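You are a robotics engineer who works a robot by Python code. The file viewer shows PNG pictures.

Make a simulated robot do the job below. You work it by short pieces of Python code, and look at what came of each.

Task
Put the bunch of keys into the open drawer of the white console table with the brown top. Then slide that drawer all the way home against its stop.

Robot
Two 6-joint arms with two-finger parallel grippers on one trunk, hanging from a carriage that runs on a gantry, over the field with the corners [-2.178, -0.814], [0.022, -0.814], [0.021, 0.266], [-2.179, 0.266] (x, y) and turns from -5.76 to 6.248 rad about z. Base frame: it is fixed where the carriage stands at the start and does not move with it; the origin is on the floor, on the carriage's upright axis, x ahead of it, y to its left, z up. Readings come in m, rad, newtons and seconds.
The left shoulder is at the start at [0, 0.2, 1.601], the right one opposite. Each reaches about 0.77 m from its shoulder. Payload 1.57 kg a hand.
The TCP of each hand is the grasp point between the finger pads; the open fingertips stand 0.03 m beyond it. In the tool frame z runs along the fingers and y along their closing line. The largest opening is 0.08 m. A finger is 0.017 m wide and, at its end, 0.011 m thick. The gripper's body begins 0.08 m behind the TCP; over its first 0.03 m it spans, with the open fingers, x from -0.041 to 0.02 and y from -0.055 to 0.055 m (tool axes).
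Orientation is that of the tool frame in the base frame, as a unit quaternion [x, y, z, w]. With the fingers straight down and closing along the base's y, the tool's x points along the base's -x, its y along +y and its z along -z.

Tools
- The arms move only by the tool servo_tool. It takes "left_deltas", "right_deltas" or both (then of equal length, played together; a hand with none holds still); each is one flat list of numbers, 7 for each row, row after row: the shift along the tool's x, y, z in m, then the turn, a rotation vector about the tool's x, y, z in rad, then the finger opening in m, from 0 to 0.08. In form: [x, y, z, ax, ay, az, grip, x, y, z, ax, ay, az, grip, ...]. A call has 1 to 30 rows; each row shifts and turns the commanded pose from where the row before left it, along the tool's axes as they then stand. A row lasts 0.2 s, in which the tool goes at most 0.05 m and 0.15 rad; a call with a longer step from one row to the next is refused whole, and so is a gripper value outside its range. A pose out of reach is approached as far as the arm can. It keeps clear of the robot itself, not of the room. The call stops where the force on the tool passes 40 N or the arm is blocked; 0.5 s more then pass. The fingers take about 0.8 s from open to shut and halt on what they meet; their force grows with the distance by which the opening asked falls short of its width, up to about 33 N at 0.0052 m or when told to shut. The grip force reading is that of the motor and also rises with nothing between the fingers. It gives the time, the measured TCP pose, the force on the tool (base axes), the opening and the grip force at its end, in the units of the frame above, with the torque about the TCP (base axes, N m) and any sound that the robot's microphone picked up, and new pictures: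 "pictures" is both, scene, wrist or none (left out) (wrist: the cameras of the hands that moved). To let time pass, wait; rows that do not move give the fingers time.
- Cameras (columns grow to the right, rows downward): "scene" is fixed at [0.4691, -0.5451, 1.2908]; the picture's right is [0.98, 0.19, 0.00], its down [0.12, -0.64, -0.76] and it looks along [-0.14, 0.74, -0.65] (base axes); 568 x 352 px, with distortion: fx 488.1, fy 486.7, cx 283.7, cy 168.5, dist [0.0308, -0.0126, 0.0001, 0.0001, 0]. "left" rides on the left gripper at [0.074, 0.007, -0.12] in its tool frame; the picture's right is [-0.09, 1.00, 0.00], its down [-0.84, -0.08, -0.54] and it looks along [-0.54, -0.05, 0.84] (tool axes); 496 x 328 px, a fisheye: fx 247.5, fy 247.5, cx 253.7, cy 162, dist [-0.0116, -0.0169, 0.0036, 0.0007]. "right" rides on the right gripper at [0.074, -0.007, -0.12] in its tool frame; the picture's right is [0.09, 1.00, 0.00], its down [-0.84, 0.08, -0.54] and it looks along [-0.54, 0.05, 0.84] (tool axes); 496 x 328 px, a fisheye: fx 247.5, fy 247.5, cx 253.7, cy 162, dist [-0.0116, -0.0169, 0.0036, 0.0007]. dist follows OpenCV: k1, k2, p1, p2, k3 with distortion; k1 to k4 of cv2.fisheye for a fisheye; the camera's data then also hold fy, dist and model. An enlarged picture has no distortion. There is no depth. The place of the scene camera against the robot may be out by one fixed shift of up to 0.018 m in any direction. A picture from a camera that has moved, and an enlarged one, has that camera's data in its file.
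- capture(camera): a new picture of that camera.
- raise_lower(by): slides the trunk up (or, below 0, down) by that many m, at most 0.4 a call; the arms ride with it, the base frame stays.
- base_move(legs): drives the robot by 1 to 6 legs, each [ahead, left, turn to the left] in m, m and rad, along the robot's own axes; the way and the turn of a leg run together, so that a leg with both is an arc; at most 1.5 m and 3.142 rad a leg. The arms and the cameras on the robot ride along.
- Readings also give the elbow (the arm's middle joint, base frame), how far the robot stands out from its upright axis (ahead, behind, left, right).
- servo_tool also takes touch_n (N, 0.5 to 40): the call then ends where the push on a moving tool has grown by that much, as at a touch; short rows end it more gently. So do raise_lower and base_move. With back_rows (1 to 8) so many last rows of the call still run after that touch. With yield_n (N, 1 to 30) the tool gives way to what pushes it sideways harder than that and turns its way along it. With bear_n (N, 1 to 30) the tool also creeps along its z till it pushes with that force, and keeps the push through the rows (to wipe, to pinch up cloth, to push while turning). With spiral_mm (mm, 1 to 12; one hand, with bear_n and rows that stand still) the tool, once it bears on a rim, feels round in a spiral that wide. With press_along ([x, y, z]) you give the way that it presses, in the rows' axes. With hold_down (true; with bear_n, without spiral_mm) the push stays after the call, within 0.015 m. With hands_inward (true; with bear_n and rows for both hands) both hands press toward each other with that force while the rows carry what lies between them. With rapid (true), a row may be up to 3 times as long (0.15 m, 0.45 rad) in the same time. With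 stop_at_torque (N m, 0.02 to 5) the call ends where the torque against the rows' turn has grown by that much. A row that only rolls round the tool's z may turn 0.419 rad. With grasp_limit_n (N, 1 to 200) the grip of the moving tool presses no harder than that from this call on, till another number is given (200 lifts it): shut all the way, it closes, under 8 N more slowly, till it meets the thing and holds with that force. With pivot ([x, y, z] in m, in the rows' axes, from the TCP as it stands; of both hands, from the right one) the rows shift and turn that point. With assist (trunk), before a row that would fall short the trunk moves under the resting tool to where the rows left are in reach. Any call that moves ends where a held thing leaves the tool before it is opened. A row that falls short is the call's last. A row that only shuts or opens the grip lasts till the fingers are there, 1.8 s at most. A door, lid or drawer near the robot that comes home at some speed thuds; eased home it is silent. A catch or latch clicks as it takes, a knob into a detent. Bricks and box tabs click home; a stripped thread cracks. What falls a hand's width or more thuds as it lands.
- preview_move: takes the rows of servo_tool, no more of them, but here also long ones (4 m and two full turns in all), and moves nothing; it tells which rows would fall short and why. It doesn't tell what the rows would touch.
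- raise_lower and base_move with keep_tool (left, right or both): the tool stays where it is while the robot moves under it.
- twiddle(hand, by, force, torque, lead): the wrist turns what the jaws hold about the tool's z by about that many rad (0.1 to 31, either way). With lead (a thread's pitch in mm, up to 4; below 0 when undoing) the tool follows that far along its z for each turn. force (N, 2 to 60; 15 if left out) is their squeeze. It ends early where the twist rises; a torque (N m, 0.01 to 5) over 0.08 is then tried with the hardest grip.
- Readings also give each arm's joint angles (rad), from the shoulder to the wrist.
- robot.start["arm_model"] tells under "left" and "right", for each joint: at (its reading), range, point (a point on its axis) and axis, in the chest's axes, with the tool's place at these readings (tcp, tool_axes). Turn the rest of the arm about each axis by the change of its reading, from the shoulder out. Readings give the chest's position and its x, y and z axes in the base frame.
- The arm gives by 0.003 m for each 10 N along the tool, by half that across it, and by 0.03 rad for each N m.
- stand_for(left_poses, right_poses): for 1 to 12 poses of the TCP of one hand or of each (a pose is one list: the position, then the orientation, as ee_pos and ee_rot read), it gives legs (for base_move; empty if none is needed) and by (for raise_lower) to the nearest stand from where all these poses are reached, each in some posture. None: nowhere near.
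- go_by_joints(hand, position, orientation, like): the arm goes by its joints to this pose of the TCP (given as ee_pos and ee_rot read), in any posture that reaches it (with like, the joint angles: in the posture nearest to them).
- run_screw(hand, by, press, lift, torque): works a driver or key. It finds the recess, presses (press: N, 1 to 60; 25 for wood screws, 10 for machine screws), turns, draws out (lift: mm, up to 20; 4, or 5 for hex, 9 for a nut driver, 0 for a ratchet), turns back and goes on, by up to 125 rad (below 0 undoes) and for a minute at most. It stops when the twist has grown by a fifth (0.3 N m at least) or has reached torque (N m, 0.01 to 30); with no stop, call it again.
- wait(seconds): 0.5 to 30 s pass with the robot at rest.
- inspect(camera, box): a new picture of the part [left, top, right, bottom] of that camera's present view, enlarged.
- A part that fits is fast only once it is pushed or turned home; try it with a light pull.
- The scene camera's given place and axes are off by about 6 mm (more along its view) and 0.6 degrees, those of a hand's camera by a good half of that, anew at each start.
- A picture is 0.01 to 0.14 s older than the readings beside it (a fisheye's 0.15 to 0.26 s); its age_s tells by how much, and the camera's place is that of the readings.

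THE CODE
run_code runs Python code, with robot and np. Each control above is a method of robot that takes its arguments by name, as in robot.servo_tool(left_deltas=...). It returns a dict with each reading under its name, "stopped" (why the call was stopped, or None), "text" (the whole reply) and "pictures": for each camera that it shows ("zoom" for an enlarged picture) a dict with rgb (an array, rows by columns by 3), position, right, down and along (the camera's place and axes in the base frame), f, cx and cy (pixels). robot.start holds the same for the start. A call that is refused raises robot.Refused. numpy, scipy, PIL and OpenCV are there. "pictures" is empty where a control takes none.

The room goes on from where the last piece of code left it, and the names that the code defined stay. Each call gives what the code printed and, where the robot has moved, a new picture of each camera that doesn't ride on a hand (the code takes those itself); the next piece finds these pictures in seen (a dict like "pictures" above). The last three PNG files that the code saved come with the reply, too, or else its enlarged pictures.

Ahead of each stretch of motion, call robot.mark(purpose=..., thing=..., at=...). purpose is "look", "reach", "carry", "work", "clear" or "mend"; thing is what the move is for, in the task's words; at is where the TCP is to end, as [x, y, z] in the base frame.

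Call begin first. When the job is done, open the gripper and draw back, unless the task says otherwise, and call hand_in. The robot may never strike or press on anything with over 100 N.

Request:
begin()

```text
The code runs in /workdir/runs/start0.
time_s: 0.0
left_ee_pos: [0.2859, 0.1756, 0.9205]
left_ee_rot: [0.0, 1.0, 0.0, -0.001]
left_ft_force: [-0.2, -0.2, 0.1]
left_wrist_torque: [-0.02, 0.01, 0.03]
left_width: 0.0796
left_grip_force: 0.1
left_joint angles: [-0.082, 0.342, 0.0, 0.506, 0.0, -0.848, 0.082]
left_elbow: [0.1331, 0.1924, 1.3256]
right_ee_pos: [0.273, -0.0312, 0.9473]
right_ee_rot: [0.0, 1.0, 0.001, 0.001]
right_ft_force: [-0.1, -0.1, -0.3]
right_wrist_torque: [-0.01, -0.01, -0.01]
right_width: 0.0799
right_grip_force: 0.1
right_joint angles: [-0.552, 0.394, 0.0, 0.565, 0.0, -0.96, 0.552]
right_elbow: [0.1236, -0.1234, 1.3332]
trunk travel left (down, up): [-0.6, 0.036]
robot x, y, heading: [0.0025, 0.0018, 0.002]
stands out: [0.329, 0.094, 0.268, 0.286]
chest position: [-0.0002, -0.0005, 1.6018]
chest axes: [[1.0, 0.0, 0.0], [0.0, 1.0, 0.0], [0.0, 0.0, 1.0]]
at 0 s; pictures: scene
```

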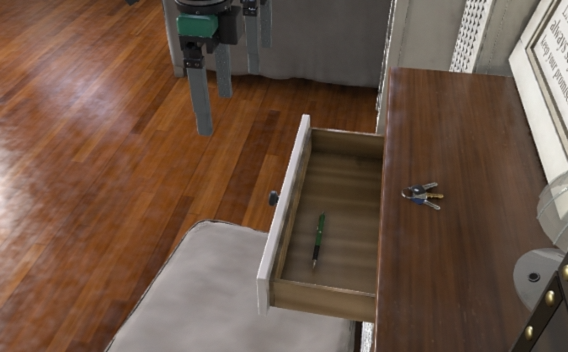

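```python
from PIL import Image
print(robot.start.keys())
print(robot.start['text'])
print(robot.start['arm_model'])
def save(p,name,s=1):
    im=Image.fromarray(p['rgb'])
    if s!=1: im=im.resize((int(im.width*s),int(im.height*s)),Image.LANCZOS)
    im.save(name)
S=robot.capture(camera='scene')['pictures']['scene']
L=robot.capture(camera='left')['pictures']['left']
R=robot.capture(camera='right')['pictures']['right']
for p in (S,L,R):
    print({k:v for k,v in p.items() if k!='rgb'})
save(S,'s.png',2);save(L,'l.png',2);save(R,'r.png',2)
```

```text
dict_keys(['stopped', 'text', 'time_s', 'left_ee_pos', 'left_ee_rot', 'left_ft_force', 'left_wrist_torque', 'left_width', 'left_grip_force', 'left_joint angles', 'left_elbow', 'right_ee_pos', 'right_ee_rot', 'right_ft_force', 'right_wrist_torque', 'right_width', 'right_grip_force', 'right_joint angles', 'right_elbow', 'trunk travel left (down, up)', 'robot x, y, heading', 'stands out', 'chest position', 'chest axes', 'pictures', 'arm_model'])
time_s: 0.0
left_ee_pos: [0.2859, 0.1756, 0.9205]
left_ee_rot: [0.0, 1.0, 0.0, -0.001]
left_ft_force: [-0.2, -0.2, 0.1]
left_wrist_torque: [-0.02, 0.01, 0.03]
left_width: 0.0796
left_grip_force: 0.1
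left_joint angles: [-0.082, 0.342, 0.0, 0.506, 0.0, -0.848, 0.082]
left_elbow: [0.1331, 0.1924, 1.3256]
right_ee_pos: [0.273, -0.0312, 0.9473]
right_ee_rot: [0.0, 1.0, 0.001, 0.001]
right_ft_force: [-0.1, -0.1, -0.3]
right_wrist_torque: [-0.01, -0.01, -0.01]
right_width: 0.0799
right_grip_force: 0.1
right_joint angles: [-0.552, 0.394, 0.0, 0.565, 0.0, -0.96, 0.552]
right_elbow: [0.1236, -0.1234, 1.3332]
trunk travel left (down, up): [-0.6, 0.036]
robot x, y, heading: [0.0025, 0.0018, 0.002]
stands out: [0.329, 0.094, 0.268, 0.286]
chest position: [-0.0002, -0.0005, 1.6018]
chest axes: [[1.0, 0.0, 0.0], [0.0, 1.0, 0.0], [0.0, 0.0, 1.0]]
{'left': {'at': [-0.08255, 0.34174, 0.0, 0.50684, 0.0, -0.84858, 0.08273], 'range': [[-1.8675, 1.8675], [-1.15192, 2.16421], [0.0, 0.0], [0.03491, 2.56563], [-2.86234, 2.86234], [-0.95993, 2.00713], [-3.00197, 3.00197]], 'point': [[0.0, 0.1996, 0.0952], [0.0, 0.1996, 0.0], [0.0303, 0.1971, -0.0856], [0.1325, 0.1886, -0.2742], [0.1668, 0.1858, -0.349], [0.2863, 0.1759, -0.4547], [0.2863, 0.1759, -0.5247]], 'axis': [[0.0, 0.0, 1.0], [-0.0825, -0.9966, 0.0], [0.0, 0.0, 0.0], [-0.0825, -0.9966, 0.0], [-0.7477, 0.0619, 0.6611], [-0.0826, -0.9966, 0.0], [0.0, -0.0001, 1.0]], 'slides': [False, False, False, False, False, False, False], 'tcp': [0.2863, 0.1759, -0.6797], 'tool_axes': [[-1.0, 0.0, 0.0], [0.0, 1.0, 0.0001], [0.0, 0.0001, -1.0]]}, 'right': {'at': [-0.55152, 0.39479, 0.0, 0.56514, 0.0, -0.95993, 0.55152], 'range': [[-1.8675, 1.8675], [-1.15192, 2.16421], [0.0, 0.0], [0.03491, 2.56563], [-2.86234, 2.86234], [-0.95993, 2.00713], [-3.00197, 3.00197]], 'point': [[0.0, -0.1996, 0.0952], [0.0, -0.1996, 0.0], [0.0298, -0.1813, -0.0839], [0.1255, -0.1224, -0.2667], [0.1617, -0.1001, -0.3372], [0.2732, -0.0315, -0.4289], [0.2732, -0.0315, -0.4989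]], 'axis': [[0.0, 0.0, -1.0], [0.524, -0.8517, 0.0], [0.0, 0.0, 0.0], [0.524, -0.8517, 0.0], [0.6977, 0.4292, -0.5735], [0.524, -0.8517, 0.0], [0.0001, 0.0, -1.0]], 'slides': [False, False, False, False, False, False, False], 'tcp': [0.2732, -0.0315, -0.6539], 'tool_axes': [[-1.0, -0.0001, -0.0001], [-0.0001, 1.0, 0.0], [0.0001, 0.0, -1.0]]}}
{'position': array([ 0.4691, -0.5451,  1.2908]), 'right': array([0.9822, 0.1876, 0.    ]), 'down': array([ 0.1224, -0.6407, -0.758 ]), 'along': array([-0.1422,  0.7445, -0.6523]), 'f': 488.1, 'cx': 283.7, 'cy': 168.5, 'fy': 486.7, 'dist': array([ 0.0308, -0.0126,  0.0001,  0.0001,  0.    ]), 'model': 'radial', 'age_s': 0.068}
{'position': array([0.212 , 0.1835, 1.0407]), 'right': array([ 9.270e-02,  9.956e-01, -5.000e-04]), 'down': array([ 0.8366, -0.0777,  0.5423]), 'along': array([ 0.5399, -0.0507, -0.8402]), 'f': 247.5, 'cx': 253.7, 'cy': 162.0, 'fy': 247.5, 'dist': array([-0.0116, -0.0169,  0.0036,  0.0007]), 'model': 'fisheye', 'age_s': 0.197}
{'position': array([ 0.1996, -0.0384,  1.0683]), 'right': array([-9.160e-02,  9.958e-01,  6.000e-04]), 'down': array([0.8372, 0.0766, 0.5416]), 'along': array([ 0.5392,  0.0501, -0.8406]), 'f': 247.5, 'cx': 253.7, 'cy': 162.0, 'fy': 247.5, 'dist': array([-0.0116, -0.0169,  0.0036,  0.0007]), 'model': 'fisheye', 'age_s': 0.18}
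at 0 s; pictures: s.png, l.png, r.png
```

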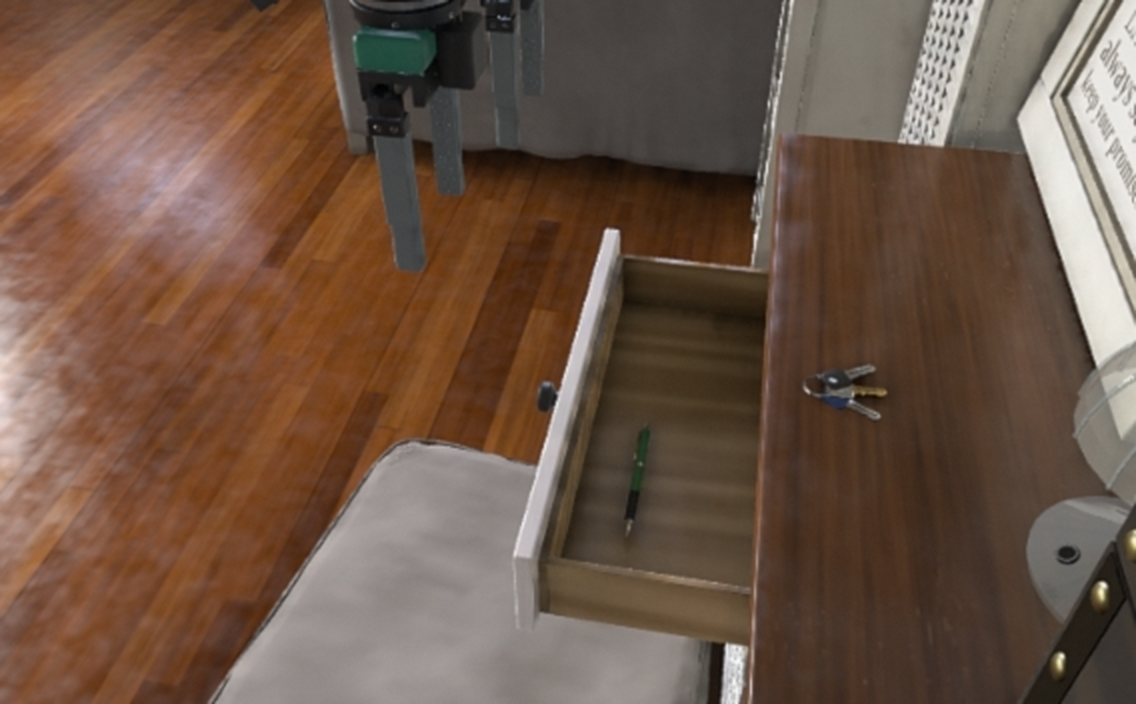

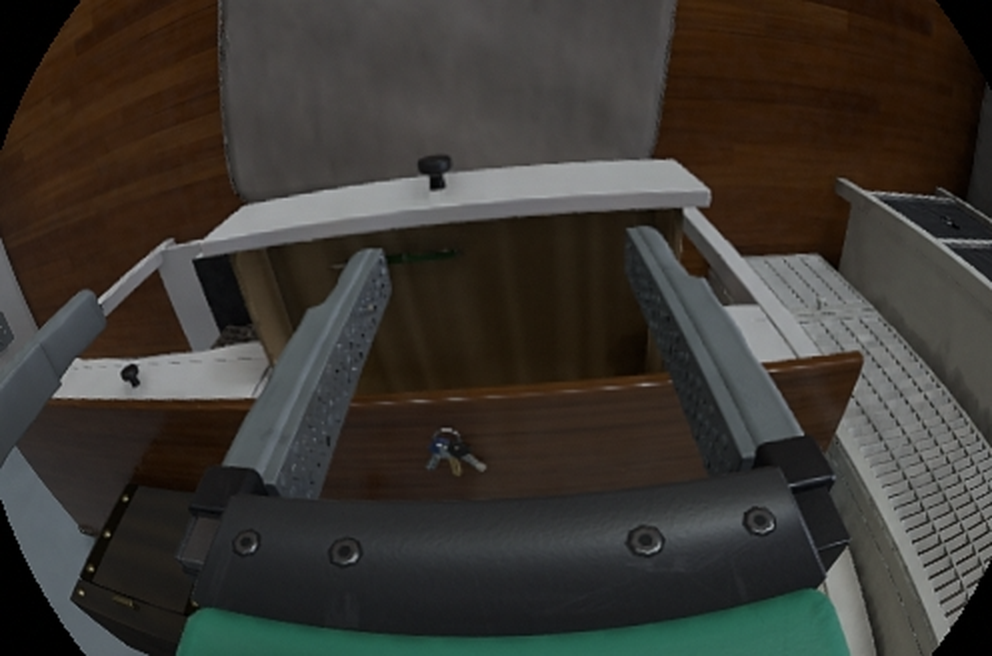

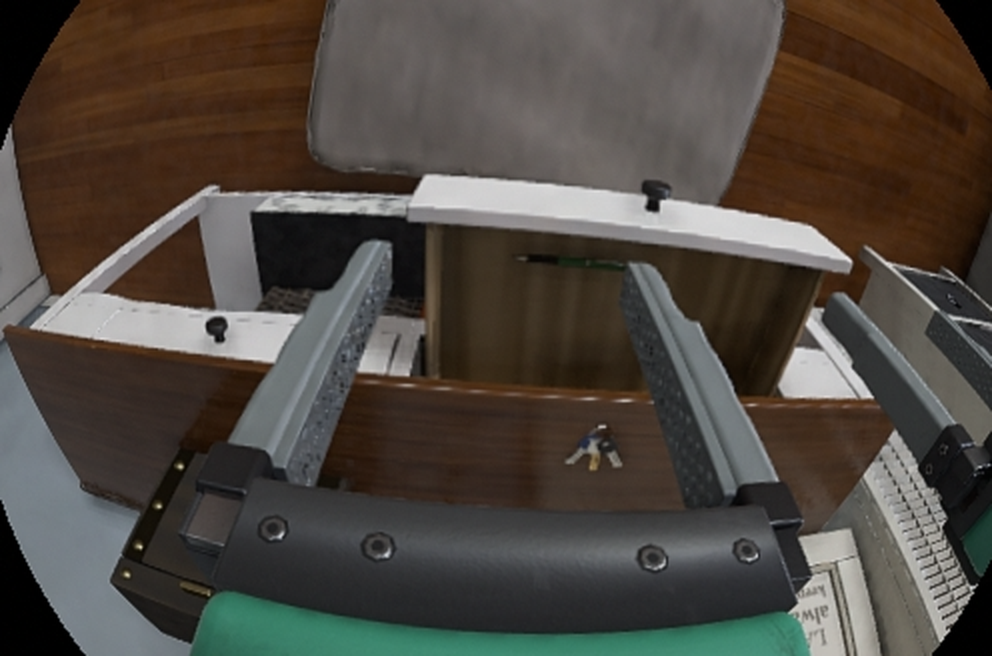

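```python
import cv2
def ray(p,u,v):
    fx=p['f'];fy=p.get('fy',fx)
    K=np.array([[fx,0,p['cx']],[0,fy,p['cy']],[0,0,1.]])
    pt=np.array([[[u,v]]],float)
    m=p.get('model')
    if m=='fisheye': x,y=cv2.fisheye.undistortPoints(pt,K,np.array(p['dist'],float))[0,0]
    elif m=='radial': x,y=cv2.undistortPoints(pt,K,np.array(p['dist'],float))[0,0]
    else: x,y=(u-p['cx'])/fx,(v-p['cy'])/fy
    d=x*np.array(p['right'])+y*np.array(p['down'])+np.array(p['along'])
    return np.array(p['position'],float),d/np.linalg.norm(d)
def tri(*rs):
    A=np.zeros((3,3));b=np.zeros(3)
    for o,d in rs:
        M=np.eye(3)-np.outer(d,d);A+=M;b+=M@o
    X=np.linalg.solve(A,b)
    return X,[round(float(np.linalg.norm(np.cross(X-o,d))),4) for o,d in rs]
def onz(r,z):
    o,d=r;return o+d*(z-o[2])/d[2]
def proj(p,X):
    d=np.array(X,float)-p['position']
    c=np.array([d@p['right'],d@p['down'],d@p['along']])
    fx=p['f'];fy=p.get('fy',fx)
    K=np.array([[fx,0,p['cx']],[0,fy,p['cy']],[0,0,1.]])
    m=p.get('model')
    if m=='fisheye': return cv2.fisheye.projectPoints(c.reshape(1,1,3),np.zeros(3),np.zeros(3),K,np.array(p['dist'],float))[0][0,0]
    if m=='radial': return cv2.projectPoints(c.reshape(1,1,3),np.zeros(3),np.zeros(3),K,np.array(p['dist'],float))[0][0,0]
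    return np.array([fx*c[0]/c[2]+p['cx'],fy*c[1]/c[2]+p['cy']])
def zoom(cam,box,name):
    p=robot.inspect(camera=cam,box=box)['pictures']['zoom']
    save(p,name);print(name,p['rgb'].shape,{k:v for k,v in p.items() if k!='rgb'})
    return p
ZS=zoom('scene',[385,170,460,220],'zs.png')
ZL=zoom('left',[190,200,265,250],'zl.png')
ZR=zoom('right',[260,198,335,248],'zr.png')
```

```text
zs.png (351, 568, 3) {'position': array([ 0.4691, -0.5451,  1.2908]), 'right': array([0.9822, 0.1876, 0.    ]), 'down': array([ 0.1224, -0.6407, -0.758 ]), 'along': array([-0.1422,  0.7445, -0.6523]), 'f': 3422.9, 'cx': -686.4, 'cy': -10.7, 'age_s': 0.068}
zl.png (496, 496, 3) {'position': array([0.212 , 0.1835, 1.0407]), 'right': array([ 9.270e-02,  9.956e-01, -5.000e-04]), 'down': array([ 0.8366, -0.0777,  0.5423]), 'along': array([ 0.5399, -0.0507, -0.8402]), 'f': 1531.6, 'cx': 422.9, 'cy': -163.1, 'age_s': 0.197}
zr.png (496, 496, 3) {'position': array([ 0.1996, -0.0384,  1.0683]), 'right': array([-9.160e-02,  9.958e-01,  6.000e-04]), 'down': array([0.8372, 0.0766, 0.5416]), 'along': array([ 0.5392,  0.0501, -0.8406]), 'f': 1494.1, 'cx': -38.2, 'cy': -144.6, 'age_s': 0.18}
at 0 s; pictures: zs.png, zl.png, zr.png
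```

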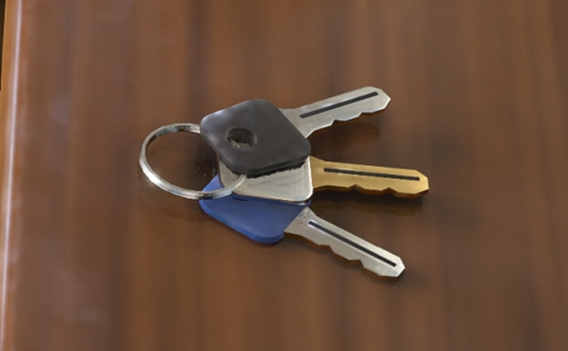

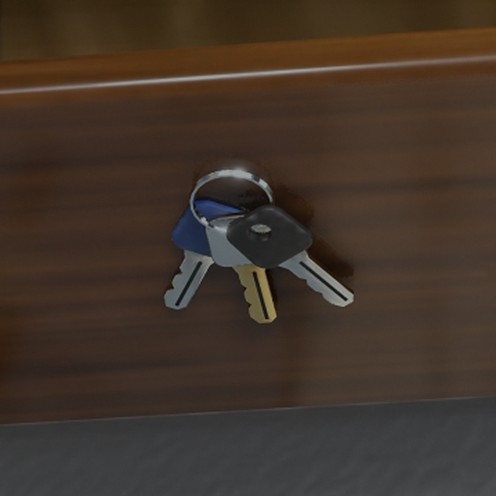

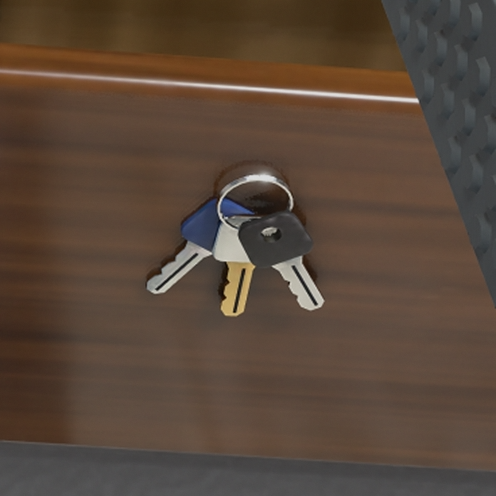

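```python
np.set_printoptions(precision=4,suppress=True)
pts={'tip_blue':((403,270),(172,307),(151,291)),
'tip_gold':((428,184),(265,322),(232,316)),
'tip_black':((389,97),(350,303),(315,309)),
'hole_black':((240,137),(261,232),(271,234)),
'ringfar':((141,158),(232,172),(258,177)),
}
for k,(a,b,c) in pts.items():
    print(k,tri(ray(ZS,*a),ray(ZL,*b),ray(ZR,*c)),tri(ray(ZL,*b),ray(ZR,*c)))
pts={'knob':((546,396),(434,166),(656,190)),
'front_top_far_out':((606,229),(710,190),(851,259)),
'front_top_near_out':((514,556),(204,238),(409,207)),
'table_far':((780,135),(861,353),None),
'pen_tip':((627,537),(333,266),(515,258)),
}
for k,(a,b,c) in pts.items():
    rs=[ray(p,q[0]/2-.25,q[1]/2-.25) for p,q in zip((S,L,R),(a,b,c)) if q]
    print(k,tri(*rs),tri(*rs[-2:]))
ZS2=zoom('scene',[240,100,400,330],'zs.png')
ZL2=zoom('left',[180,60,260,120],'zl.png')
ZR2=zoom('right',[290,70,370,130],'zr.png')
```

```text
tip_blue (array([0.6121, 0.0666, 0.7034]), [0.0063, 0.0067, 0.0011]) (array([0.6021, 0.0656, 0.7083]), [0.0029, 0.0029])
tip_gold (array([0.6196, 0.0967, 0.7054]), [0.0056, 0.0066, 0.0016]) (array([0.6089, 0.0952, 0.7111]), [0.0031, 0.0031])
tip_black (array([0.6116, 0.1256, 0.7066]), [0.0055, 0.0064, 0.0011]) (array([0.6029, 0.1237, 0.7108]), [0.0032, 0.0032])
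hole_black (array([0.5742, 0.1019, 0.7082]), [0.0056, 0.0062, 0.0008]) (array([0.5666, 0.1004, 0.7118]), [0.0029, 0.0029])
ringfar (array([0.5516, 0.0948, 0.7038]), [0.005, 0.0055, 0.0009]) (array([0.5481, 0.0935, 0.7042]), [0.003, 0.003])
knob (array([0.3162, 0.1129, 0.6328]), [0.0059, 0.0063, 0.0012]) (array([0.3132, 0.1115, 0.634 ]), [0.0034, 0.0034])
front_top_far_out (array([0.3381, 0.3378, 0.676 ]), [0.0066, 0.005, 0.0021]) (array([0.336 , 0.3364, 0.6739]), [0.002, 0.002])
front_top_near_out (array([ 0.3375, -0.1065,  0.6758]), [0.0061, 0.0094, 0.0045]) (array([ 0.3349, -0.108 ,  0.6751]), [0.0067, 0.0067])
table_far (array([0.5194, 0.5523, 0.6902]), [0.0088, 0.0088]) (array([0.5194, 0.5523, 0.6902]), [0.0088, 0.0088])
pen_tip (array([ 0.4145, -0.013 ,  0.6008]), [0.0054, 0.0081, 0.0031]) (array([ 0.4064, -0.0113,  0.6127]), [0.0045, 0.0045])
zs.png (351, 568, 3) {'position': array([ 0.4691, -0.5451,  1.2908]), 'right': array([0.9822, 0.1876, 0.    ]), 'down': array([ 0.1224, -0.6407, -0.758 ]), 'along': array([-0.1422,  0.7445, -0.6523]), 'f': 744.9, 'cx': 228.7, 'cy': 104.6, 'age_s': 0.068}
zl.png (496, 496, 3) {'position': array([0.212 , 0.1835, 1.0407]), 'right': array([ 0.0927,  0.9956, -0.0005]), 'down': array([ 0.8366, -0.0777,  0.5423]), 'along': array([ 0.5399, -0.0507, -0.8402]), 'f': 1396.2, 'cx': 458.0, 'cy': 684.4, 'age_s': 0.197}
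zr.png (496, 496, 3) {'position': array([ 0.1996, -0.0384,  1.0683]), 'right': array([-0.0916,  0.9958,  0.0006]), 'down': array([0.8372, 0.0766, 0.5416]), 'along': array([ 0.5392,  0.0501, -0.8406]), 'f': 1268.6, 'cx': -189.1, 'cy': 602.0, 'age_s': 0.18}
at 0 s; pictures: zs.png, zl.png, zr.png
```

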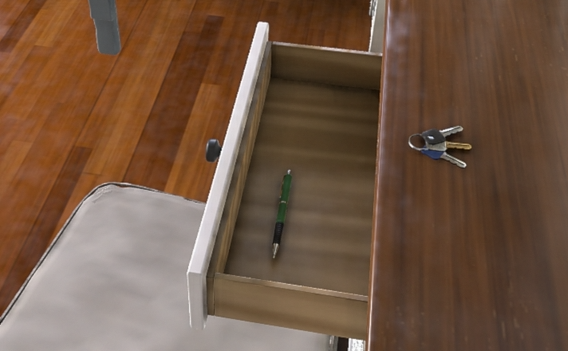

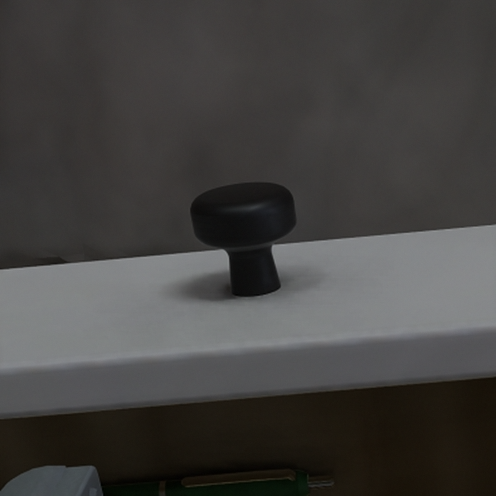

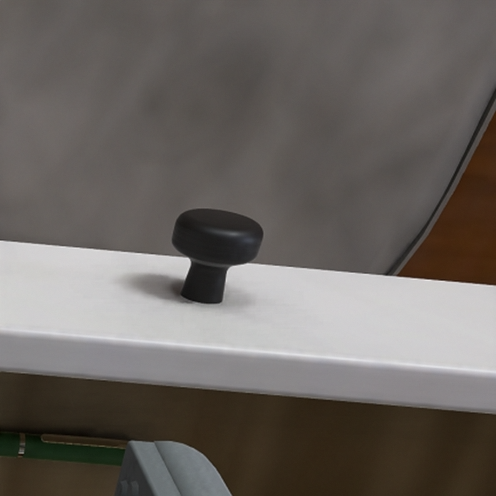

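```python
ZS3=zoom('scene',[170,60,270,145],'zs.png')
ZL3=zoom('left',[20,130,150,220],'zl.png')
ZR3=zoom('right',[70,130,220,210],'zr.png')
from scipy.spatial.transform import Rotation as Ro
def Rt(tilt,yaw=0.):
    # tool frame: fingers down, leaning so that they point ahead by tilt
    R0=np.diag([-1.,1,-1])
    return Ro.from_euler('z',yaw).as_matrix()@Ro.from_euler('y',-tilt).as_matrix()@R0
def pose(p,Rm): return list(map(float,p))+list(map(float,Ro.from_matrix(Rm).as_quat()))
for t in (0,0.15,0.3,0.45):
    r=robot.stand_for(left_poses=[pose([0.572-0.03*np.sin(t),0.093,0.733],Rt(t)),pose([0.572-0.03*np.sin(t),0.093,0.77],Rt(t)),pose([0.43,0.16,0.64],Rt(t))])
    print(t,r['text'])
```

```text
zs.png (351, 568, 3) {'position': array([ 0.4691, -0.5451,  1.2908]), 'right': array([0.9822, 0.1876, 0.    ]), 'down': array([ 0.1224, -0.6407, -0.758 ]), 'along': array([-0.1422,  0.7445, -0.6523]), 'f': 2011.9, 'cx': 546.1, 'cy': 447.8, 'age_s': 0.068}
zl.png (496, 496, 3) {'position': array([0.212 , 0.1835, 1.0407]), 'right': array([ 0.0927,  0.9956, -0.0005]), 'down': array([ 0.8366, -0.0777,  0.5423]), 'along': array([ 0.5399, -0.0507, -0.8402]), 'f': 470.6, 'cx': 706.4, 'cy': 207.3, 'age_s': 0.197}
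zr.png (496, 496, 3) {'position': array([ 0.1996, -0.0384,  1.0683]), 'right': array([-0.0916,  0.9958,  0.0006]), 'down': array([0.8372, 0.0766, 0.5416]), 'along': array([ 0.5392,  0.0501, -0.8406]), 'f': 609.4, 'cx': 579.3, 'cy': 222.1, 'age_s': 0.18}
0 legs: None
by: None
0.15 legs: None
by: None
0.3 legs: None
by: None
0.45 legs: [[0.0, 0.225, 0.0], [0.0, 0.0, -1.047]]
by: -0.5
at 0 s; pictures: scene, zs.png, zl.png, zr.png
```

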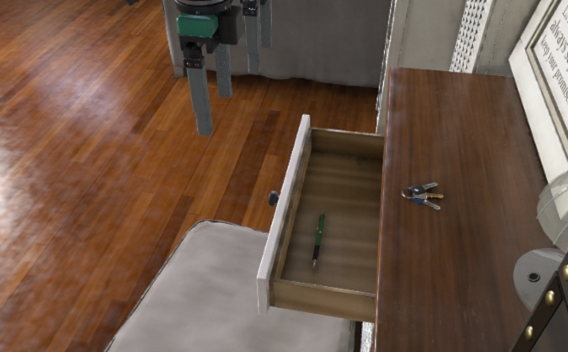

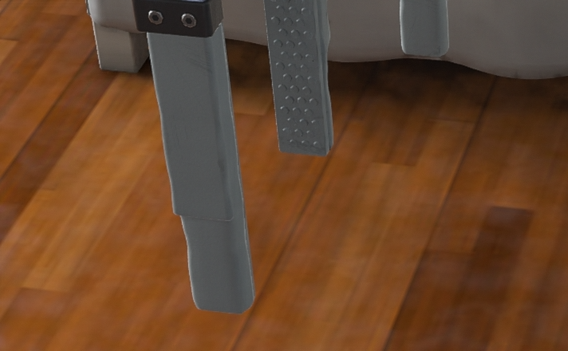

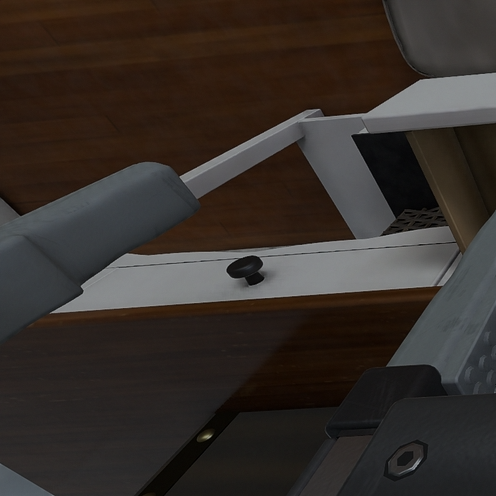

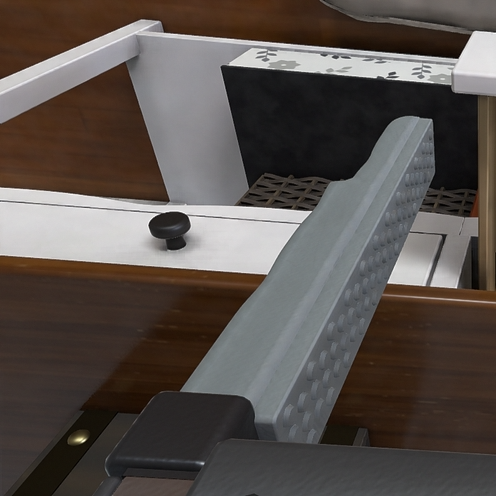

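```python
print('closed knob face',tri(ray(ZL3,244,264),ray(ZR3,170,221)))
print('closed knob base',tri(ray(ZL3,255,280),ray(ZR3,176,244)))
print('open knob face',tri(ray(ZL2,242,197),ray(ZR2,219,224)))
print('open knob base',tri(ray(ZL2,256,288),ray(ZR2,202,295)))
print('stool corner near',tri(ray(L,244/2,201/2),ray(R,318/2,164/2)))
print('stool far corner',[onz(ray(S,400/2,443/2),z) for z in (0,0.1,0.2,0.3,0.4)])
AM=robot.start['arm_model']
def fk(side,q):
    m=AM[side];T=np.eye(4);pts=[]
    for i in range(7):
        a=np.array(m['axis'][i]);p=np.array(m['point'][i])
        pts.append((T@np.r_[p,1])[:3])
        if np.linalg.norm(a)<.5: continue
        Rm=Ro.from_rotvec(a/np.linalg.norm(a)*(q[i]-m['at'][i])).as_matrix()
        Ti=np.eye(4);Ti[:3,:3]=Rm;Ti[:3,3]=p-Rm@p
        T=T@Ti
    return (T@np.r_[m['tcp'],1])[:3],T[:3,:3]@np.array(m['tool_axes']).T,pts
from scipy.optimize import least_squares
IDX=[0,1,3,4,5,6]
def ik(side,p,Rm,chest,head,q0):
    Rc=Ro.from_euler('z',head).as_matrix()
    pl=Rc.T@(np.array(p)-chest);Rl=Rc.T@Rm
    rg=np.array(AM[side]['range'])[IDX]
    def f(x):
        q=np.zeros(7);q[IDX]=x
        a,b,_=fk(side,q)
        return np.r_[a-pl,0.3*Ro.from_matrix(b@Rl.T).as_rotvec()]
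    s=least_squares(f,np.clip(np.array(q0)[IDX],rg[:,0]+1e-4,rg[:,1]-1e-4),bounds=(rg[:,0],rg[:,1]))
    q=np.zeros(7);q[IDX]=s.x
    return q,np.linalg.norm(s.fun),np.min(np.minimum(s.x-rg[:,0],rg[:,1]-s.x))
q0=robot.start['left_joint angles']
for head,by in ((0,0),(-0.4,0),(-0.7,0),(-1.0,0),(-1.3,0.05)):
  for t in (0,0.15,0.3,0.45,0.6):
    Rm=Rt(t);p=np.array([0.572,0.093,0.703])-0.03*Rm[:,2]
    ok=[]
    for dz in np.arange(0.2,0.61,0.02):
        q,e,mg=ik('left',p,Rm,np.array([0.018,by,1.6018-dz]),head,q0)
        if e<5e-4: ok.append(round(dz,2))
    print(head,t,(ok[0],ok[-1]) if ok else None)
```

```text
closed knob face (array([ 0.4951, -0.3463,  0.6475]), [0.0033, 0.0033])
closed knob base (array([ 0.5165, -0.3459,  0.6495]), [0.0034, 0.0034])
open knob face (array([0.3087, 0.1127, 0.6327]), [0.004, 0.004])
open knob base (array([0.3337, 0.1126, 0.6345]), [0.0035, 0.0035])
stool corner near (array([ 0.4425, -0.3909,  0.1434]), [0.008, 0.008])
stool far corner [array([-0.0529,  0.584 ,  0.    ]), array([-0.0124,  0.4965,  0.1   ]), array([0.028, 0.409, 0.2  ]), array([0.0684, 0.3216, 0.3   ]), array([0.1089, 0.2341, 0.4   ])]
0 0 None
0 0.15 None
0 0.3 None
0 0.45 (np.float64(0.38), np.float64(0.38))
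0 0.6 (np.float64(0.36), np.float64(0.4))
-0.4 0 None
-0.4 0.15 (np.float64(0.34), np.float64(0.34))
-0.4 0.3 None
-0.4 0.45 (np.float64(0.28), np.float64(0.32))
-0.4 0.6 (np.float64(0.28), np.float64(0.36))
-0.7 0 None
-0.7 0.15 None
-0.7 0.3 (np.float64(0.26), np.float64(0.28))
-0.7 0.45 (np.float64(0.24), np.float64(0.3))
-0.7 0.6 (np.float64(0.24), np.float64(0.34))
-1.0 0 None
-1.0 0.15 (np.float64(0.24), np.float64(0.24))
-1.0 0.3 (np.float64(0.22), np.float64(0.26))
-1.0 0.45 (np.float64(0.22), np.float64(0.28))
-1.0 0.6 (np.float64(0.22), np.float64(0.34))
-1.3 0 (np.float64(0.24), np.float64(0.24))
-1.3 0.15 (np.float64(0.22), np.float64(0.22))
-1.3 0.3 (np.float64(0.2), np.float64(0.24))
-1.3 0.45 (np.float64(0.2), np.float64(0.28))
-1.3 0.6 (np.float64(0.2), np.float64(0.34))
at 0 s; pictures: none, as the robot has not moved
```

```python
print('pen other end',tri(ray(ZS2,290,170),ray(ZL2,333,481)))
print('table edge',[onz(ray(ZS2,*q),0.70) for q in ((386,10),(369,340))],[onz(ray(ZR,*q),0.703) for q in ((0,71),(410,100))],[onz(ray(ZL,*q),0.703) for q in ((0,92),(495,61))])
def tcp_from_tip(tip,t,yaw=0.):
    Rm=Rt(t,yaw);return np.array(tip)-0.03*Rm[:,2],Rm
keyp={'grasp':([0.572,0.093,0.703],0.3),'lift':([0.55,0.10,0.75],0.45),'over':([0.45,0.16,0.74],0.4),'place':([0.45,0.17,0.605],0.3),'out':([0.28,0.12,0.71],0.6),'push0':([0.29,0.112,0.634],0.7),'push1':([0.50,0.112,0.634],0.7)}
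for head,by in ((-0.7,0.05),(-0.9,0.08),(-0.9,0.15),(-1.1,0.15)):
    print(head,by)
    for k,(tip,t) in keyp.items():
        p,Rm=tcp_from_tip(tip,t);ok=[]
        for dz in np.arange(0.14,0.45,0.01):
            q,e,mg=ik('left',p,Rm,np.array([0.018,by,1.6018-dz]),head,[0.3,0.3,0,0.7,0,-0.6,0])
            if e<5e-4: ok.append((round(float(dz),2),q))
        print('  ',k,(ok[0][0],ok[-1][0],ok[len(ok)//2][1].round(2)) if ok else None)
```

```text
pen other end (array([0.4147, 0.1246, 0.6016]), [0.007, 0.007])
table edge [array([0.5219, 0.3745, 0.7   ]), array([ 0.5231, -0.1626,  0.7   ])] [array([0.5147, 0.0031, 0.703 ]), array([0.5149, 0.1372, 0.703 ])] [array([0.5064, 0.031 , 0.703 ]), array([0.5079, 0.1768, 0.703 ])]
-0.7 0.05
   grasp (0.26, 0.28, array([ 0.4 ,  0.48,  0.  ,  0.64, -0.12, -0.84,  0.37]))
   lift (0.18, 0.25, array([ 0.36,  0.23,  0.  ,  0.97, -0.2 , -0.79,  0.45]))
   over (0.14, 0.23, array([ 0.49, -0.07,  0.  ,  1.19, -0.12, -0.73,  0.28]))
   place (0.27, 0.34, array([ 0.56,  0.02,  0.  ,  1.06, -0.06, -0.78,  0.18]))
   out (0.15, 0.18, array([-1.  , -0.21,  0.  ,  0.85, -0.79, -0.91,  2.28]))
   push0 (0.24, 0.25, array([-1.1 , -0.11,  0.  ,  0.66, -0.88, -0.96,  2.47]))
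   push1 (0.28, 0.43, array([ 0.25, -0.12,  0.  ,  1.36, -0.48, -0.65,  0.75]))
-0.9 0.08
   grasp (0.24, 0.27, array([ 0.57,  0.36,  0.  ,  0.8 , -0.12, -0.88,  0.4 ]))
   lift (0.16, 0.24, array([ 0.53,  0.17,  0.  ,  0.96, -0.24, -0.73,  0.52]))
   over (0.14, 0.24, array([ 0.66, -0.16,  0.  ,  1.28, -0.14, -0.74,  0.33]))
   place (0.25, 0.34, array([ 0.73, -0.05,  0.  ,  1.08, -0.07, -0.74,  0.22]))
   out (0.15, 0.16, array([-1.1 , -0.13,  0.  ,  0.69, -0.68, -0.96,  2.51]))
   push0 None
   push1 (0.27, 0.43, array([ 0.38, -0.18,  0.  ,  1.36, -0.57, -0.64,  0.89]))
-0.9 0.15
   grasp (0.26, 0.28, array([ 0.39,  0.5 ,  0.  ,  0.6 , -0.19, -0.85,  0.62]))
   lift (0.19, 0.24, array([ 0.32,  0.26,  0.  ,  0.93, -0.33, -0.83,  0.76]))
   over (0.14, 0.22, array([ 0.33, -0.04,  0.  ,  1.11, -0.32, -0.75,  0.77]))
   place (0.26, 0.33, array([ 0.42,  0.03,  0.  ,  0.99, -0.2 , -0.76,  0.61]))
   out (0.17, 0.17, array([-0.91,  0.05,  0.  ,  0.57, -0.75, -0.94,  2.36]))
   push0 None
   push1 (0.29, 0.39, array([ 0.11, -0.01,  0.  ,  1.15, -0.74, -0.75,  1.24]))
-1.1 0.15
   grasp (0.23, 0.26, array([ 0.64,  0.36,  0.  ,  0.75, -0.17, -0.85,  0.55]))
   lift (0.16, 0.23, array([ 0.58,  0.16,  0.  ,  0.98, -0.32, -0.77,  0.71]))
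   over (0.14, 0.23, array([ 0.62, -0.18,  0.  ,  1.3 , -0.26, -0.78,  0.63]))
   place (0.25, 0.34, array([ 0.72, -0.09,  0.  ,  1.12, -0.16, -0.76,  0.47]))
   out (0.16, 0.16, array([-0.93,  0.04,  0.  ,  0.49, -0.67, -0.94,  2.55]))
   push0 None
   push1 (0.27, 0.4, array([ 0.36, -0.14,  0.  ,  1.28, -0.72, -0.72,  1.19]))
at 0 s; pictures: none, as the robot has not moved
```

```python
for dz in (-0.08,-0.05,-0.03,0.02,0.04,0.08):
    r=robot.preview_move(left_deltas=[0,0,dz,0,0,0,0.08]);print(dz,r['text'])
keyp={'pre':([0.565,0.093,0.76],0.4),'grasp':([0.572,0.093,0.703],0.3),'grasp35':([0.572,0.093,0.703],0.35),'lift':([0.55,0.10,0.75],0.5),'over':([0.46,0.16,0.74],0.5),'place':([0.455,0.18,0.605],0.3),'out':([0.29,0.12,0.70],0.3),'push0':([0.29,0.112,0.628],0.3),'pushm':([0.40,0.112,0.628],0.4),'push1':([0.49,0.112,0.628],0.5),'push1b':([0.49,0.112,0.628],0.35)}
for head,by in ((-0.7,0.1),(-0.8,0.1),(-0.6,0.06)):
    print(head,by)
    for k,(tip,t) in keyp.items():
        p,Rm=tcp_from_tip(tip,t);ok=[]
        for dz in np.arange(0.1,0.45,0.01):
            q,e,mg=ik('left',p,Rm,np.array([0.018,by,1.6018-dz]),head,[0.3,0.3,0,0.7,0,-0.6,0])
            if e<5e-4: ok.append((round(float(dz),2),q))
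        print('  ',k,(ok[0][0],ok[-1][0],ok[len(ok)//2][1].round(2)) if ok else None)
```

```text
-0.08 left hand would fall short: row 1 (row 1: joint 5 at its end (1 is at the shoulder); short by 0.07 m and 0.0 rad; no clear posture reaches the last pose from here; it does with the tool turned by [-0.524, 0.0, 0.0] rad about the base axes; with assist the robot looks for a place from which the rows are in reach)
-0.05 left hand would fall short: row 1 (row 1: joint 5 at its end (1 is at the shoulder); short by 0.04 m and 0.0 rad; no clear posture reaches the last pose from here; it does with the tool turned by [0.367, -0.367, 0.0] rad about the base axes; with assist the robot looks for a place from which the rows are in reach)
-0.03 left hand would fall short: row 1 (row 1: joint 5 at its end (1 is at the shoulder); short by 0.02 m and 0.0 rad; no clear posture reaches the last pose from here; it does with the tool turned by [0.192, -0.192, 0.0] rad about the base axes; with assist the robot looks for a place from which the rows are in reach)
0.02 left hand would fall short: row 1 (row 1: the arm is stretched; short by 0.015 m and 0.0 rad; no clear posture reaches the last pose from here; with assist the robot looks for a place from which the rows are in reach)
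0.04 left hand would fall short: row 1 (row 1: the arm is stretched; short by 0.035 m and 0.0 rad; the last pose is in reach with the trunk moved by -0.05 m; with assist the robot looks for a place from which the rows are in reach)
0.08 left hand would fall short: row 1 (row 1: the arm is stretched; short by 0.075 m and 0.0 rad; no clear posture reaches the last pose from here; with assist the robot looks for a place from which the rows are in reach)
-0.7 0.1
   pre (0.2, 0.24, array([ 0.24,  0.42,  0.  ,  0.74, -0.24, -0.81,  0.6 ]))
   grasp (0.28, 0.29, array([ 0.27,  0.52,  0.  ,  0.67, -0.15, -0.92,  0.51]))
   grasp35 (0.27, 0.29, array([ 0.26,  0.5 ,  0.  ,  0.63, -0.2 , -0.83,  0.55]))
   lift (0.19, 0.26, array([ 0.2 ,  0.27,  0.  ,  0.94, -0.33, -0.79,  0.68]))
   over (0.14, 0.26, array([ 0.25, -0.06,  0.  ,  1.17, -0.34, -0.69,  0.67]))
   place (0.27, 0.34, array([ 0.4 ,  0.07,  0.  ,  0.99, -0.13, -0.78,  0.38]))
   out (0.14, 0.21, array([-0.4 , -0.15,  0.  ,  1.04, -0.38, -0.79,  1.35]))
   push0 (0.22, 0.28, array([-0.42, -0.12,  0.  ,  1.  , -0.39, -0.78,  1.38]))
   pushm (0.24, 0.32, array([-0.04, -0.01,  0.  ,  1.01, -0.4 , -0.74,  1.  ]))
   push1 (0.28, 0.36, array([ 0.13,  0.1 ,  0.  ,  1.02, -0.4 , -0.73,  0.81]))
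   push1b (0.28, 0.33, array([ 0.2 ,  0.21,  0.  ,  0.89, -0.23, -0.81,  0.64]))
-0.8 0.1
   pre (0.19, 0.23, array([ 0.35,  0.35,  0.  ,  0.81, -0.23, -0.81,  0.58]))
   grasp (0.26, 0.28, array([ 0.39,  0.47,  0.  ,  0.66, -0.16, -0.86,  0.5 ]))
   grasp35 (0.25, 0.28, array([ 0.38,  0.42,  0.  ,  0.73, -0.19, -0.84,  0.53]))
   lift (0.18, 0.25, array([ 0.32,  0.21,  0.  ,  0.98, -0.33, -0.77,  0.67]))
   over (0.14, 0.26, array([ 0.38, -0.12,  0.  ,  1.24, -0.32, -0.68,  0.62]))
   place (0.26, 0.34, array([ 0.54,  0.03,  0.  ,  0.99, -0.12, -0.73,  0.34]))
   out (0.14, 0.21, array([-0.35, -0.21,  0.  ,  1.09, -0.39, -0.8 ,  1.41]))
   push0 (0.21, 0.28, array([-0.37, -0.18,  0.  ,  1.06, -0.39, -0.8 ,  1.44]))
   pushm (0.24, 0.32, array([ 0.06, -0.08,  0.  ,  1.09, -0.4 , -0.74,  1.  ]))
   push1 (0.27, 0.36, array([ 0.25,  0.03,  0.  ,  1.11, -0.38, -0.74,  0.78]))
   push1b (0.27, 0.33, array([ 0.32,  0.16,  0.  ,  0.92, -0.23, -0.78,  0.62]))
-0.6 0.06
   pre (0.21, 0.24, array([ 0.23,  0.41,  0.  ,  0.81, -0.19, -0.86,  0.47]))
   grasp (0.28, 0.3, array([ 0.25,  0.55,  0.  ,  0.61, -0.13, -0.88,  0.41]))
   grasp35 (0.27, 0.3, array([ 0.24,  0.49,  0.  ,  0.71, -0.16, -0.87,  0.44]))
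   lift (0.2, 0.26, array([ 0.2 ,  0.28,  0.  ,  0.93, -0.27, -0.76,  0.56]))
   over (0.15, 0.26, array([ 0.3 , -0.06,  0.  ,  1.23, -0.22, -0.7 ,  0.44]))
   place (0.28, 0.34, array([ 0.42,  0.11,  0.  ,  0.95, -0.08, -0.76,  0.23]))
   out (0.14, 0.23, array([-0.3 , -0.23,  0.  ,  1.17, -0.33, -0.78,  1.12]))
   push0 (0.21, 0.29, array([-0.33, -0.17,  0.  ,  1.05, -0.36, -0.73,  1.19]))
   pushm (0.24, 0.33, array([ 0.01, -0.06,  0.  ,  1.12, -0.32, -0.74,  0.79]))
   push1 (0.28, 0.37, array([ 0.16,  0.08,  0.  ,  1.1 , -0.31, -0.74,  0.63]))
   push1b (0.28, 0.34, array([ 0.21,  0.22,  0.  ,  0.88, -0.19, -0.78,  0.5 ]))
at 0 s; pictures: scene
```

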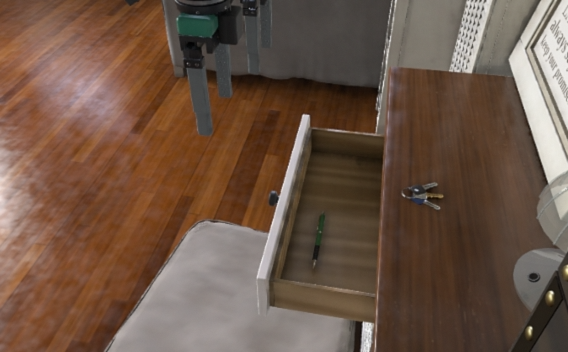

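```python
th=-0.85;d=np.array([0.011,0.10])
c,s=np.cos(-th/2),np.sin(-th/2)
al=(th/2)/np.sin(th/2)*np.array([[c,-s],[s,c]])@d
end=Ro.from_euler('z',th).apply(robot.start['left_ee_pos'])+np.r_[d,0]
print(al,end)
robot.mark(purpose='reach',thing='bunch of keys',at=[0.563,0.093,0.733])
r=robot.base_move(legs=[[float(al[0]),float(al[1]),th]])
print(r['text'])
L1=robot.capture(camera='left')['pictures']['left'];save(L1,'l.png',2)
R1=robot.capture(camera='right')['pictures']['right'];save(R1,'r.png',2)
```

```text
[-0.0322  0.0986] [0.3316 0.0011 0.9205]
time_s: 2.7
left_ee_pos: [0.3316, 0.0002, 0.9211]
left_ee_rot: [0.415, 0.91, 0.0, 0.001]
left_ft_force: [-0.2, -0.2, 0.3]
left_wrist_torque: [-0.03, -0.03, -0.01]
left_width: 0.0796
left_grip_force: 0.1
left_joint angles: [-0.082, 0.342, 0.0, 0.506, 0.0, -0.848, 0.084]
left_elbow: [0.2431, 0.1235, 1.3267]
right_ee_pos: [0.1654, -0.1252, 0.9474]
right_ee_rot: [0.415, 0.91, -0.001, 0.0]
right_ft_force: [0.3, 0.1, -0.6]
right_wrist_torque: [-0.03, 0.0, 0.01]
right_width: 0.0799
right_grip_force: 0.1
right_joint angles: [-0.552, 0.394, 0.0, 0.565, 0.0, -0.96, 0.552]
right_elbow: [0.0021, -0.0759, 1.334]
trunk travel left (down, up): [-0.6, 0.036]
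robot x, y, heading: [0.0127, 0.1007, -0.851]
stands out: [0.329, 0.094, 0.268, 0.286]
chest position: [0.0104, 0.1003, 1.6002]
chest axes: [[0.6557, -0.755, 0.0001], [0.755, 0.6557, 0.0], [0.0, 0.0001, 1.0]]
at 3 s; pictures: scene, l.png, r.png
```

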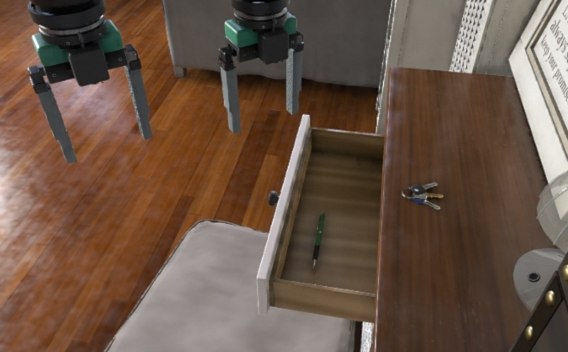

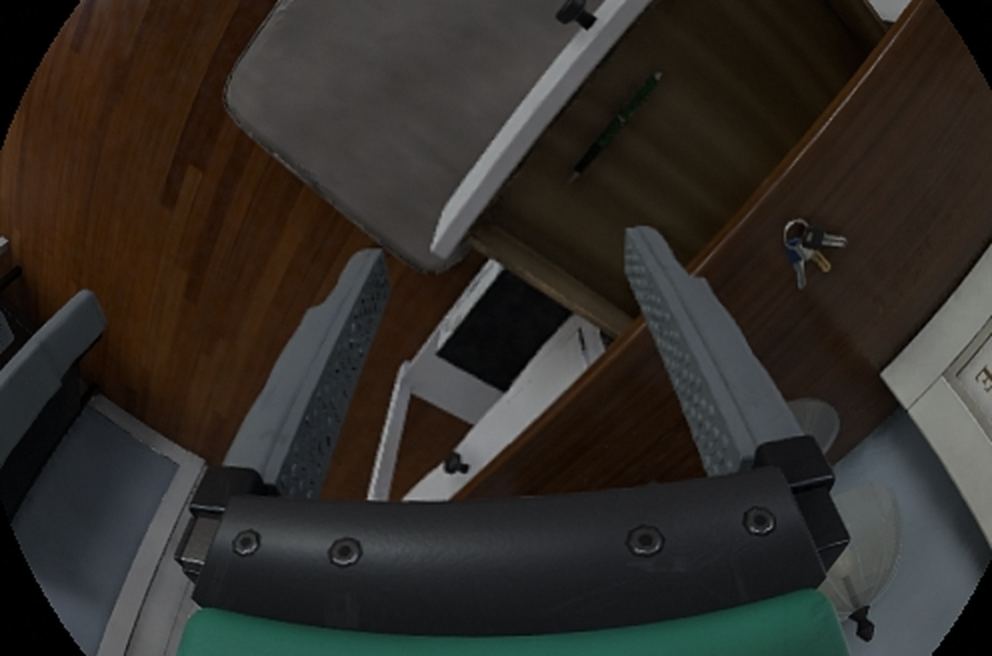

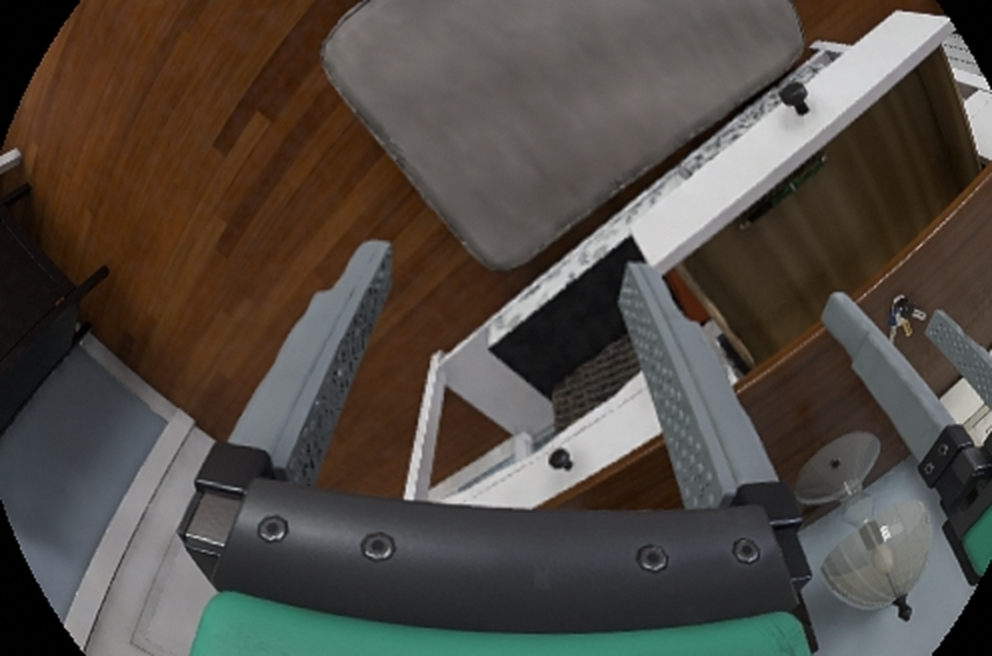

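```python
ST1=r
ZL4=zoom('left',[378,98,438,158],'zl.png')
ZS4=zoom('scene',[200,30,320,145],'zs.png')
print('glass thing top',tri(ray(L1,863/2,625/2),ray(R1,903/2,608/2)),'base',tri(ray(S,1068/2,553/2),ray(R1,836/2,463/2)))
def cur(r,side='left'):
    return np.array(r[side+'_ee_pos']),Ro.from_quat(r[side+'_ee_rot']).as_matrix()
def rows_from(p0,R0,poses,grips):
    out=[]
    for (p,Rm),g in zip(poses,grips):
        out+=list(R0.T@(p-p0))+list(Ro.from_matrix(R0.T@Rm).as_rotvec())+[g]
        p0,R0=p,Rm
    return [float(x) for x in out]
chest=np.array([0.0104,0.1003,1.6010]);head=-0.8555
def fkw(q,ch):
    a,b,_=fk('left',q);Rc=Ro.from_euler('z',head).as_matrix();return Rc@a+ch,Rc@b
print(fkw(r['left_joint angles'],chest)[0])
keyp={'pre':([0.565,0.093,0.75],0.5),'grasp':([0.572,0.093,0.703],0.3),'lift':([0.55,0.10,0.75],0.55),'over':([0.46,0.15,0.735],0.55),'in':([0.45,0.17,0.68],0.35),'place':([0.455,0.18,0.6],0.25)}
for k,(tip,t) in keyp.items():
    p,Rm=tcp_from_tip(tip,t);ok=[]
    for dz in np.arange(0.1,0.45,0.005):
        q,e,mg=ik('left',p,Rm,chest-[0,0,dz],head,[0.3,0.3,0,0.7,0,-0.6,0])
        if e<2e-4: ok.append((round(float(dz),3),q))
    print('  ',k,(ok[0][0],ok[-1][0],ok[len(ok)//2][1].round(2)) if ok else None)
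```

```text
zl.png (496, 496, 3) {'position': array([0.2889, 0.0598, 1.0411]), 'right': array([ 0.8122,  0.5834, -0.0016]), 'down': array([ 0.4906, -0.6816,  0.5429]), 'along': array([ 0.3156, -0.4418, -0.8397]), 'f': 1184.9, 'cx': -654.0, 'cy': 457.9, 'age_s': 0.21}
zs.png (351, 568, 3) {'position': array([ 0.4691, -0.5451,  1.2908]), 'right': array([0.9822, 0.1876, 0.    ]), 'down': array([ 0.1224, -0.6407, -0.758 ]), 'along': array([-0.1422,  0.7445, -0.6523]), 'f': 1489.1, 'cx': 356.2, 'cy': 422.6, 'age_s': 0.081}
glass thing top (array([ 0.7757, -0.0677,  0.9441]), [0.0021, 0.0021]) base (array([ 0.7332, -0.0645,  0.7246]), [0.0021, 0.0021])
[ 0.3311 -0.0003  0.9212]
   pre (0.185, 0.26, array([ 0.4 ,  0.25,  0.  ,  0.95, -0.31, -0.77,  0.63]))
   grasp (0.255, 0.28, array([ 0.46,  0.45,  0.  ,  0.7 , -0.15, -0.88,  0.47]))
   lift (0.175, 0.27, array([ 0.38,  0.15,  0.  ,  1.06, -0.36, -0.74,  0.68]))
   over (0.14, 0.28, array([ 0.4 , -0.15,  0.  ,  1.26, -0.39, -0.65,  0.71]))
   in (0.185, 0.28, array([ 0.56, -0.04,  0.  ,  1.11, -0.15, -0.74,  0.39]))
   place (0.27, 0.335, array([ 0.64,  0.06,  0.  ,  0.98, -0.08, -0.79,  0.26]))
at 3 s; pictures: zl.png, zs.png
```

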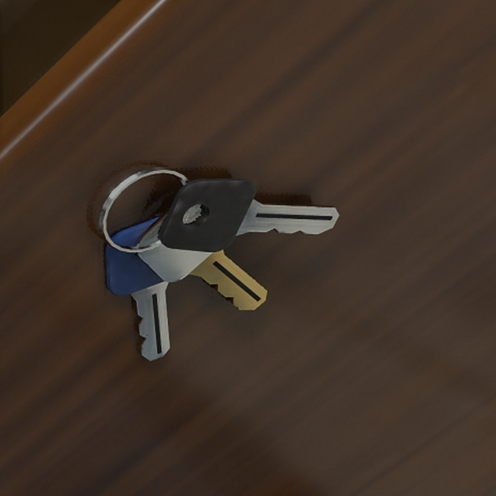

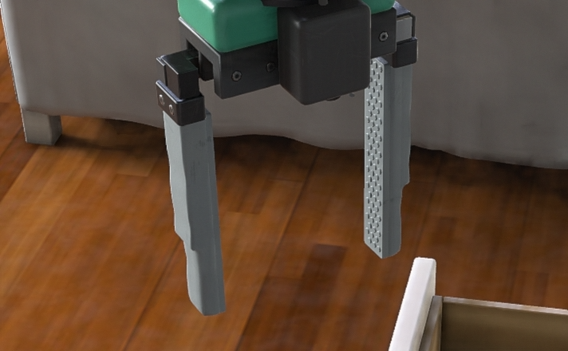

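```python
pts={'tip_blue':((403,270),(172,307),(151,291),(153,360)),
'tip_gold':((428,184),(265,322),(232,316),(265,303)),
'tip_black':((389,97),(350,303),(315,309),(338,217)),
'hole_black':((240,137),(261,232),(271,234),(197,214)),
'blue_corner':((270,241),(172,243),(181,229),(108,290)),
'black_corner':((257,100),(313,243),(313,248),(252,184)),
}
for k,(a,b,c,d_) in pts.items():
    print(k,tri(ray(ZL,*b),ray(ZR,*c),ray(ZL4,*d_)),tri(ray(ZL,*b),ray(ZL4,*d_)))
p_pre,R_pre=tcp_from_tip([0.566,0.093,0.755],0.55,0.03)
DZ=0.255
q1,e,mg=ik('left',p_pre,R_pre,chest-[0,0,DZ],head,[0.3,0.3,0,0.7,0,-0.6,0]);print(q1,e,mg)
qa=np.array(ST1['left_joint angles']);N=10
sm=lambda s:0.6*s+0.4*(3*s*s-2*s**3)
poses=[fkw(qa+(q1-qa)*sm(i/N),chest) for i in range(1,N+1)]
for p,_ in poses: print(p)
p0,R0=cur(ST1)
rows=rows_from(p0,R0,poses,[0.08]*N)
print(np.linalg.norm(np.array(rows).reshape(-1,7)[:,:3],axis=1),np.linalg.norm(np.array(rows).reshape(-1,7)[:,3:6],axis=1))
print(robot.preview_move(left_deltas=rows)['text'])
```

```text
tip_blue (array([0.6012, 0.0651, 0.7085]), [0.0026, 0.0034, 0.0013]) (array([0.6053, 0.0642, 0.7022]), [0.0004, 0.0004])
tip_gold (array([0.6082, 0.0954, 0.7114]), [0.0028, 0.0033, 0.0007]) (array([0.6079, 0.0955, 0.7094]), [0.0012, 0.0012])
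tip_black (array([0.601 , 0.1237, 0.7116]), [0.0025, 0.0039, 0.0014]) (array([0.6001, 0.124 , 0.7098]), [0.0006, 0.0006])
hole_black (array([0.5655, 0.1004, 0.7123]), [0.0025, 0.0034, 0.0009]) (array([0.566 , 0.1004, 0.7093]), [0.0007, 0.0007])
blue_corner (array([0.5695, 0.0709, 0.709 ]), [0.0014, 0.0032, 0.002]) (array([0.5695, 0.0709, 0.7066]), [0.0005, 0.0005])
black_corner (array([0.5704, 0.1155, 0.7127]), [0.002, 0.0033, 0.0015]) (array([0.572 , 0.1155, 0.7087]), [0.0, 0.0])
[ 0.3734  0.1669  0.      1.1995 -0.3322 -0.9031  0.6575] 1.5868453664165039e-09 0.05685037134862203
[ 0.3482 -0.0006  0.9256]
[0.37   0.0007 0.932 ]
[0.3952 0.0042 0.9406]
[0.4225 0.0107 0.9514]
[0.4502 0.0205 0.9644]
[0.4768 0.0332 0.9789]
[0.501  0.0481 0.9943]
[0.5217 0.064  1.0097]
[0.5382 0.0794 1.0239]
[0.5503 0.0925 1.0356]
[0.0172 0.0228 0.0269 0.03   0.0321 0.0329 0.0323 0.0303 0.0267 0.0213] [0.0698 0.0888 0.1044 0.1157 0.1224 0.1241 0.1206 0.1117 0.0973 0.0771]
every row is in reach
at 3 s; pictures: scene
```

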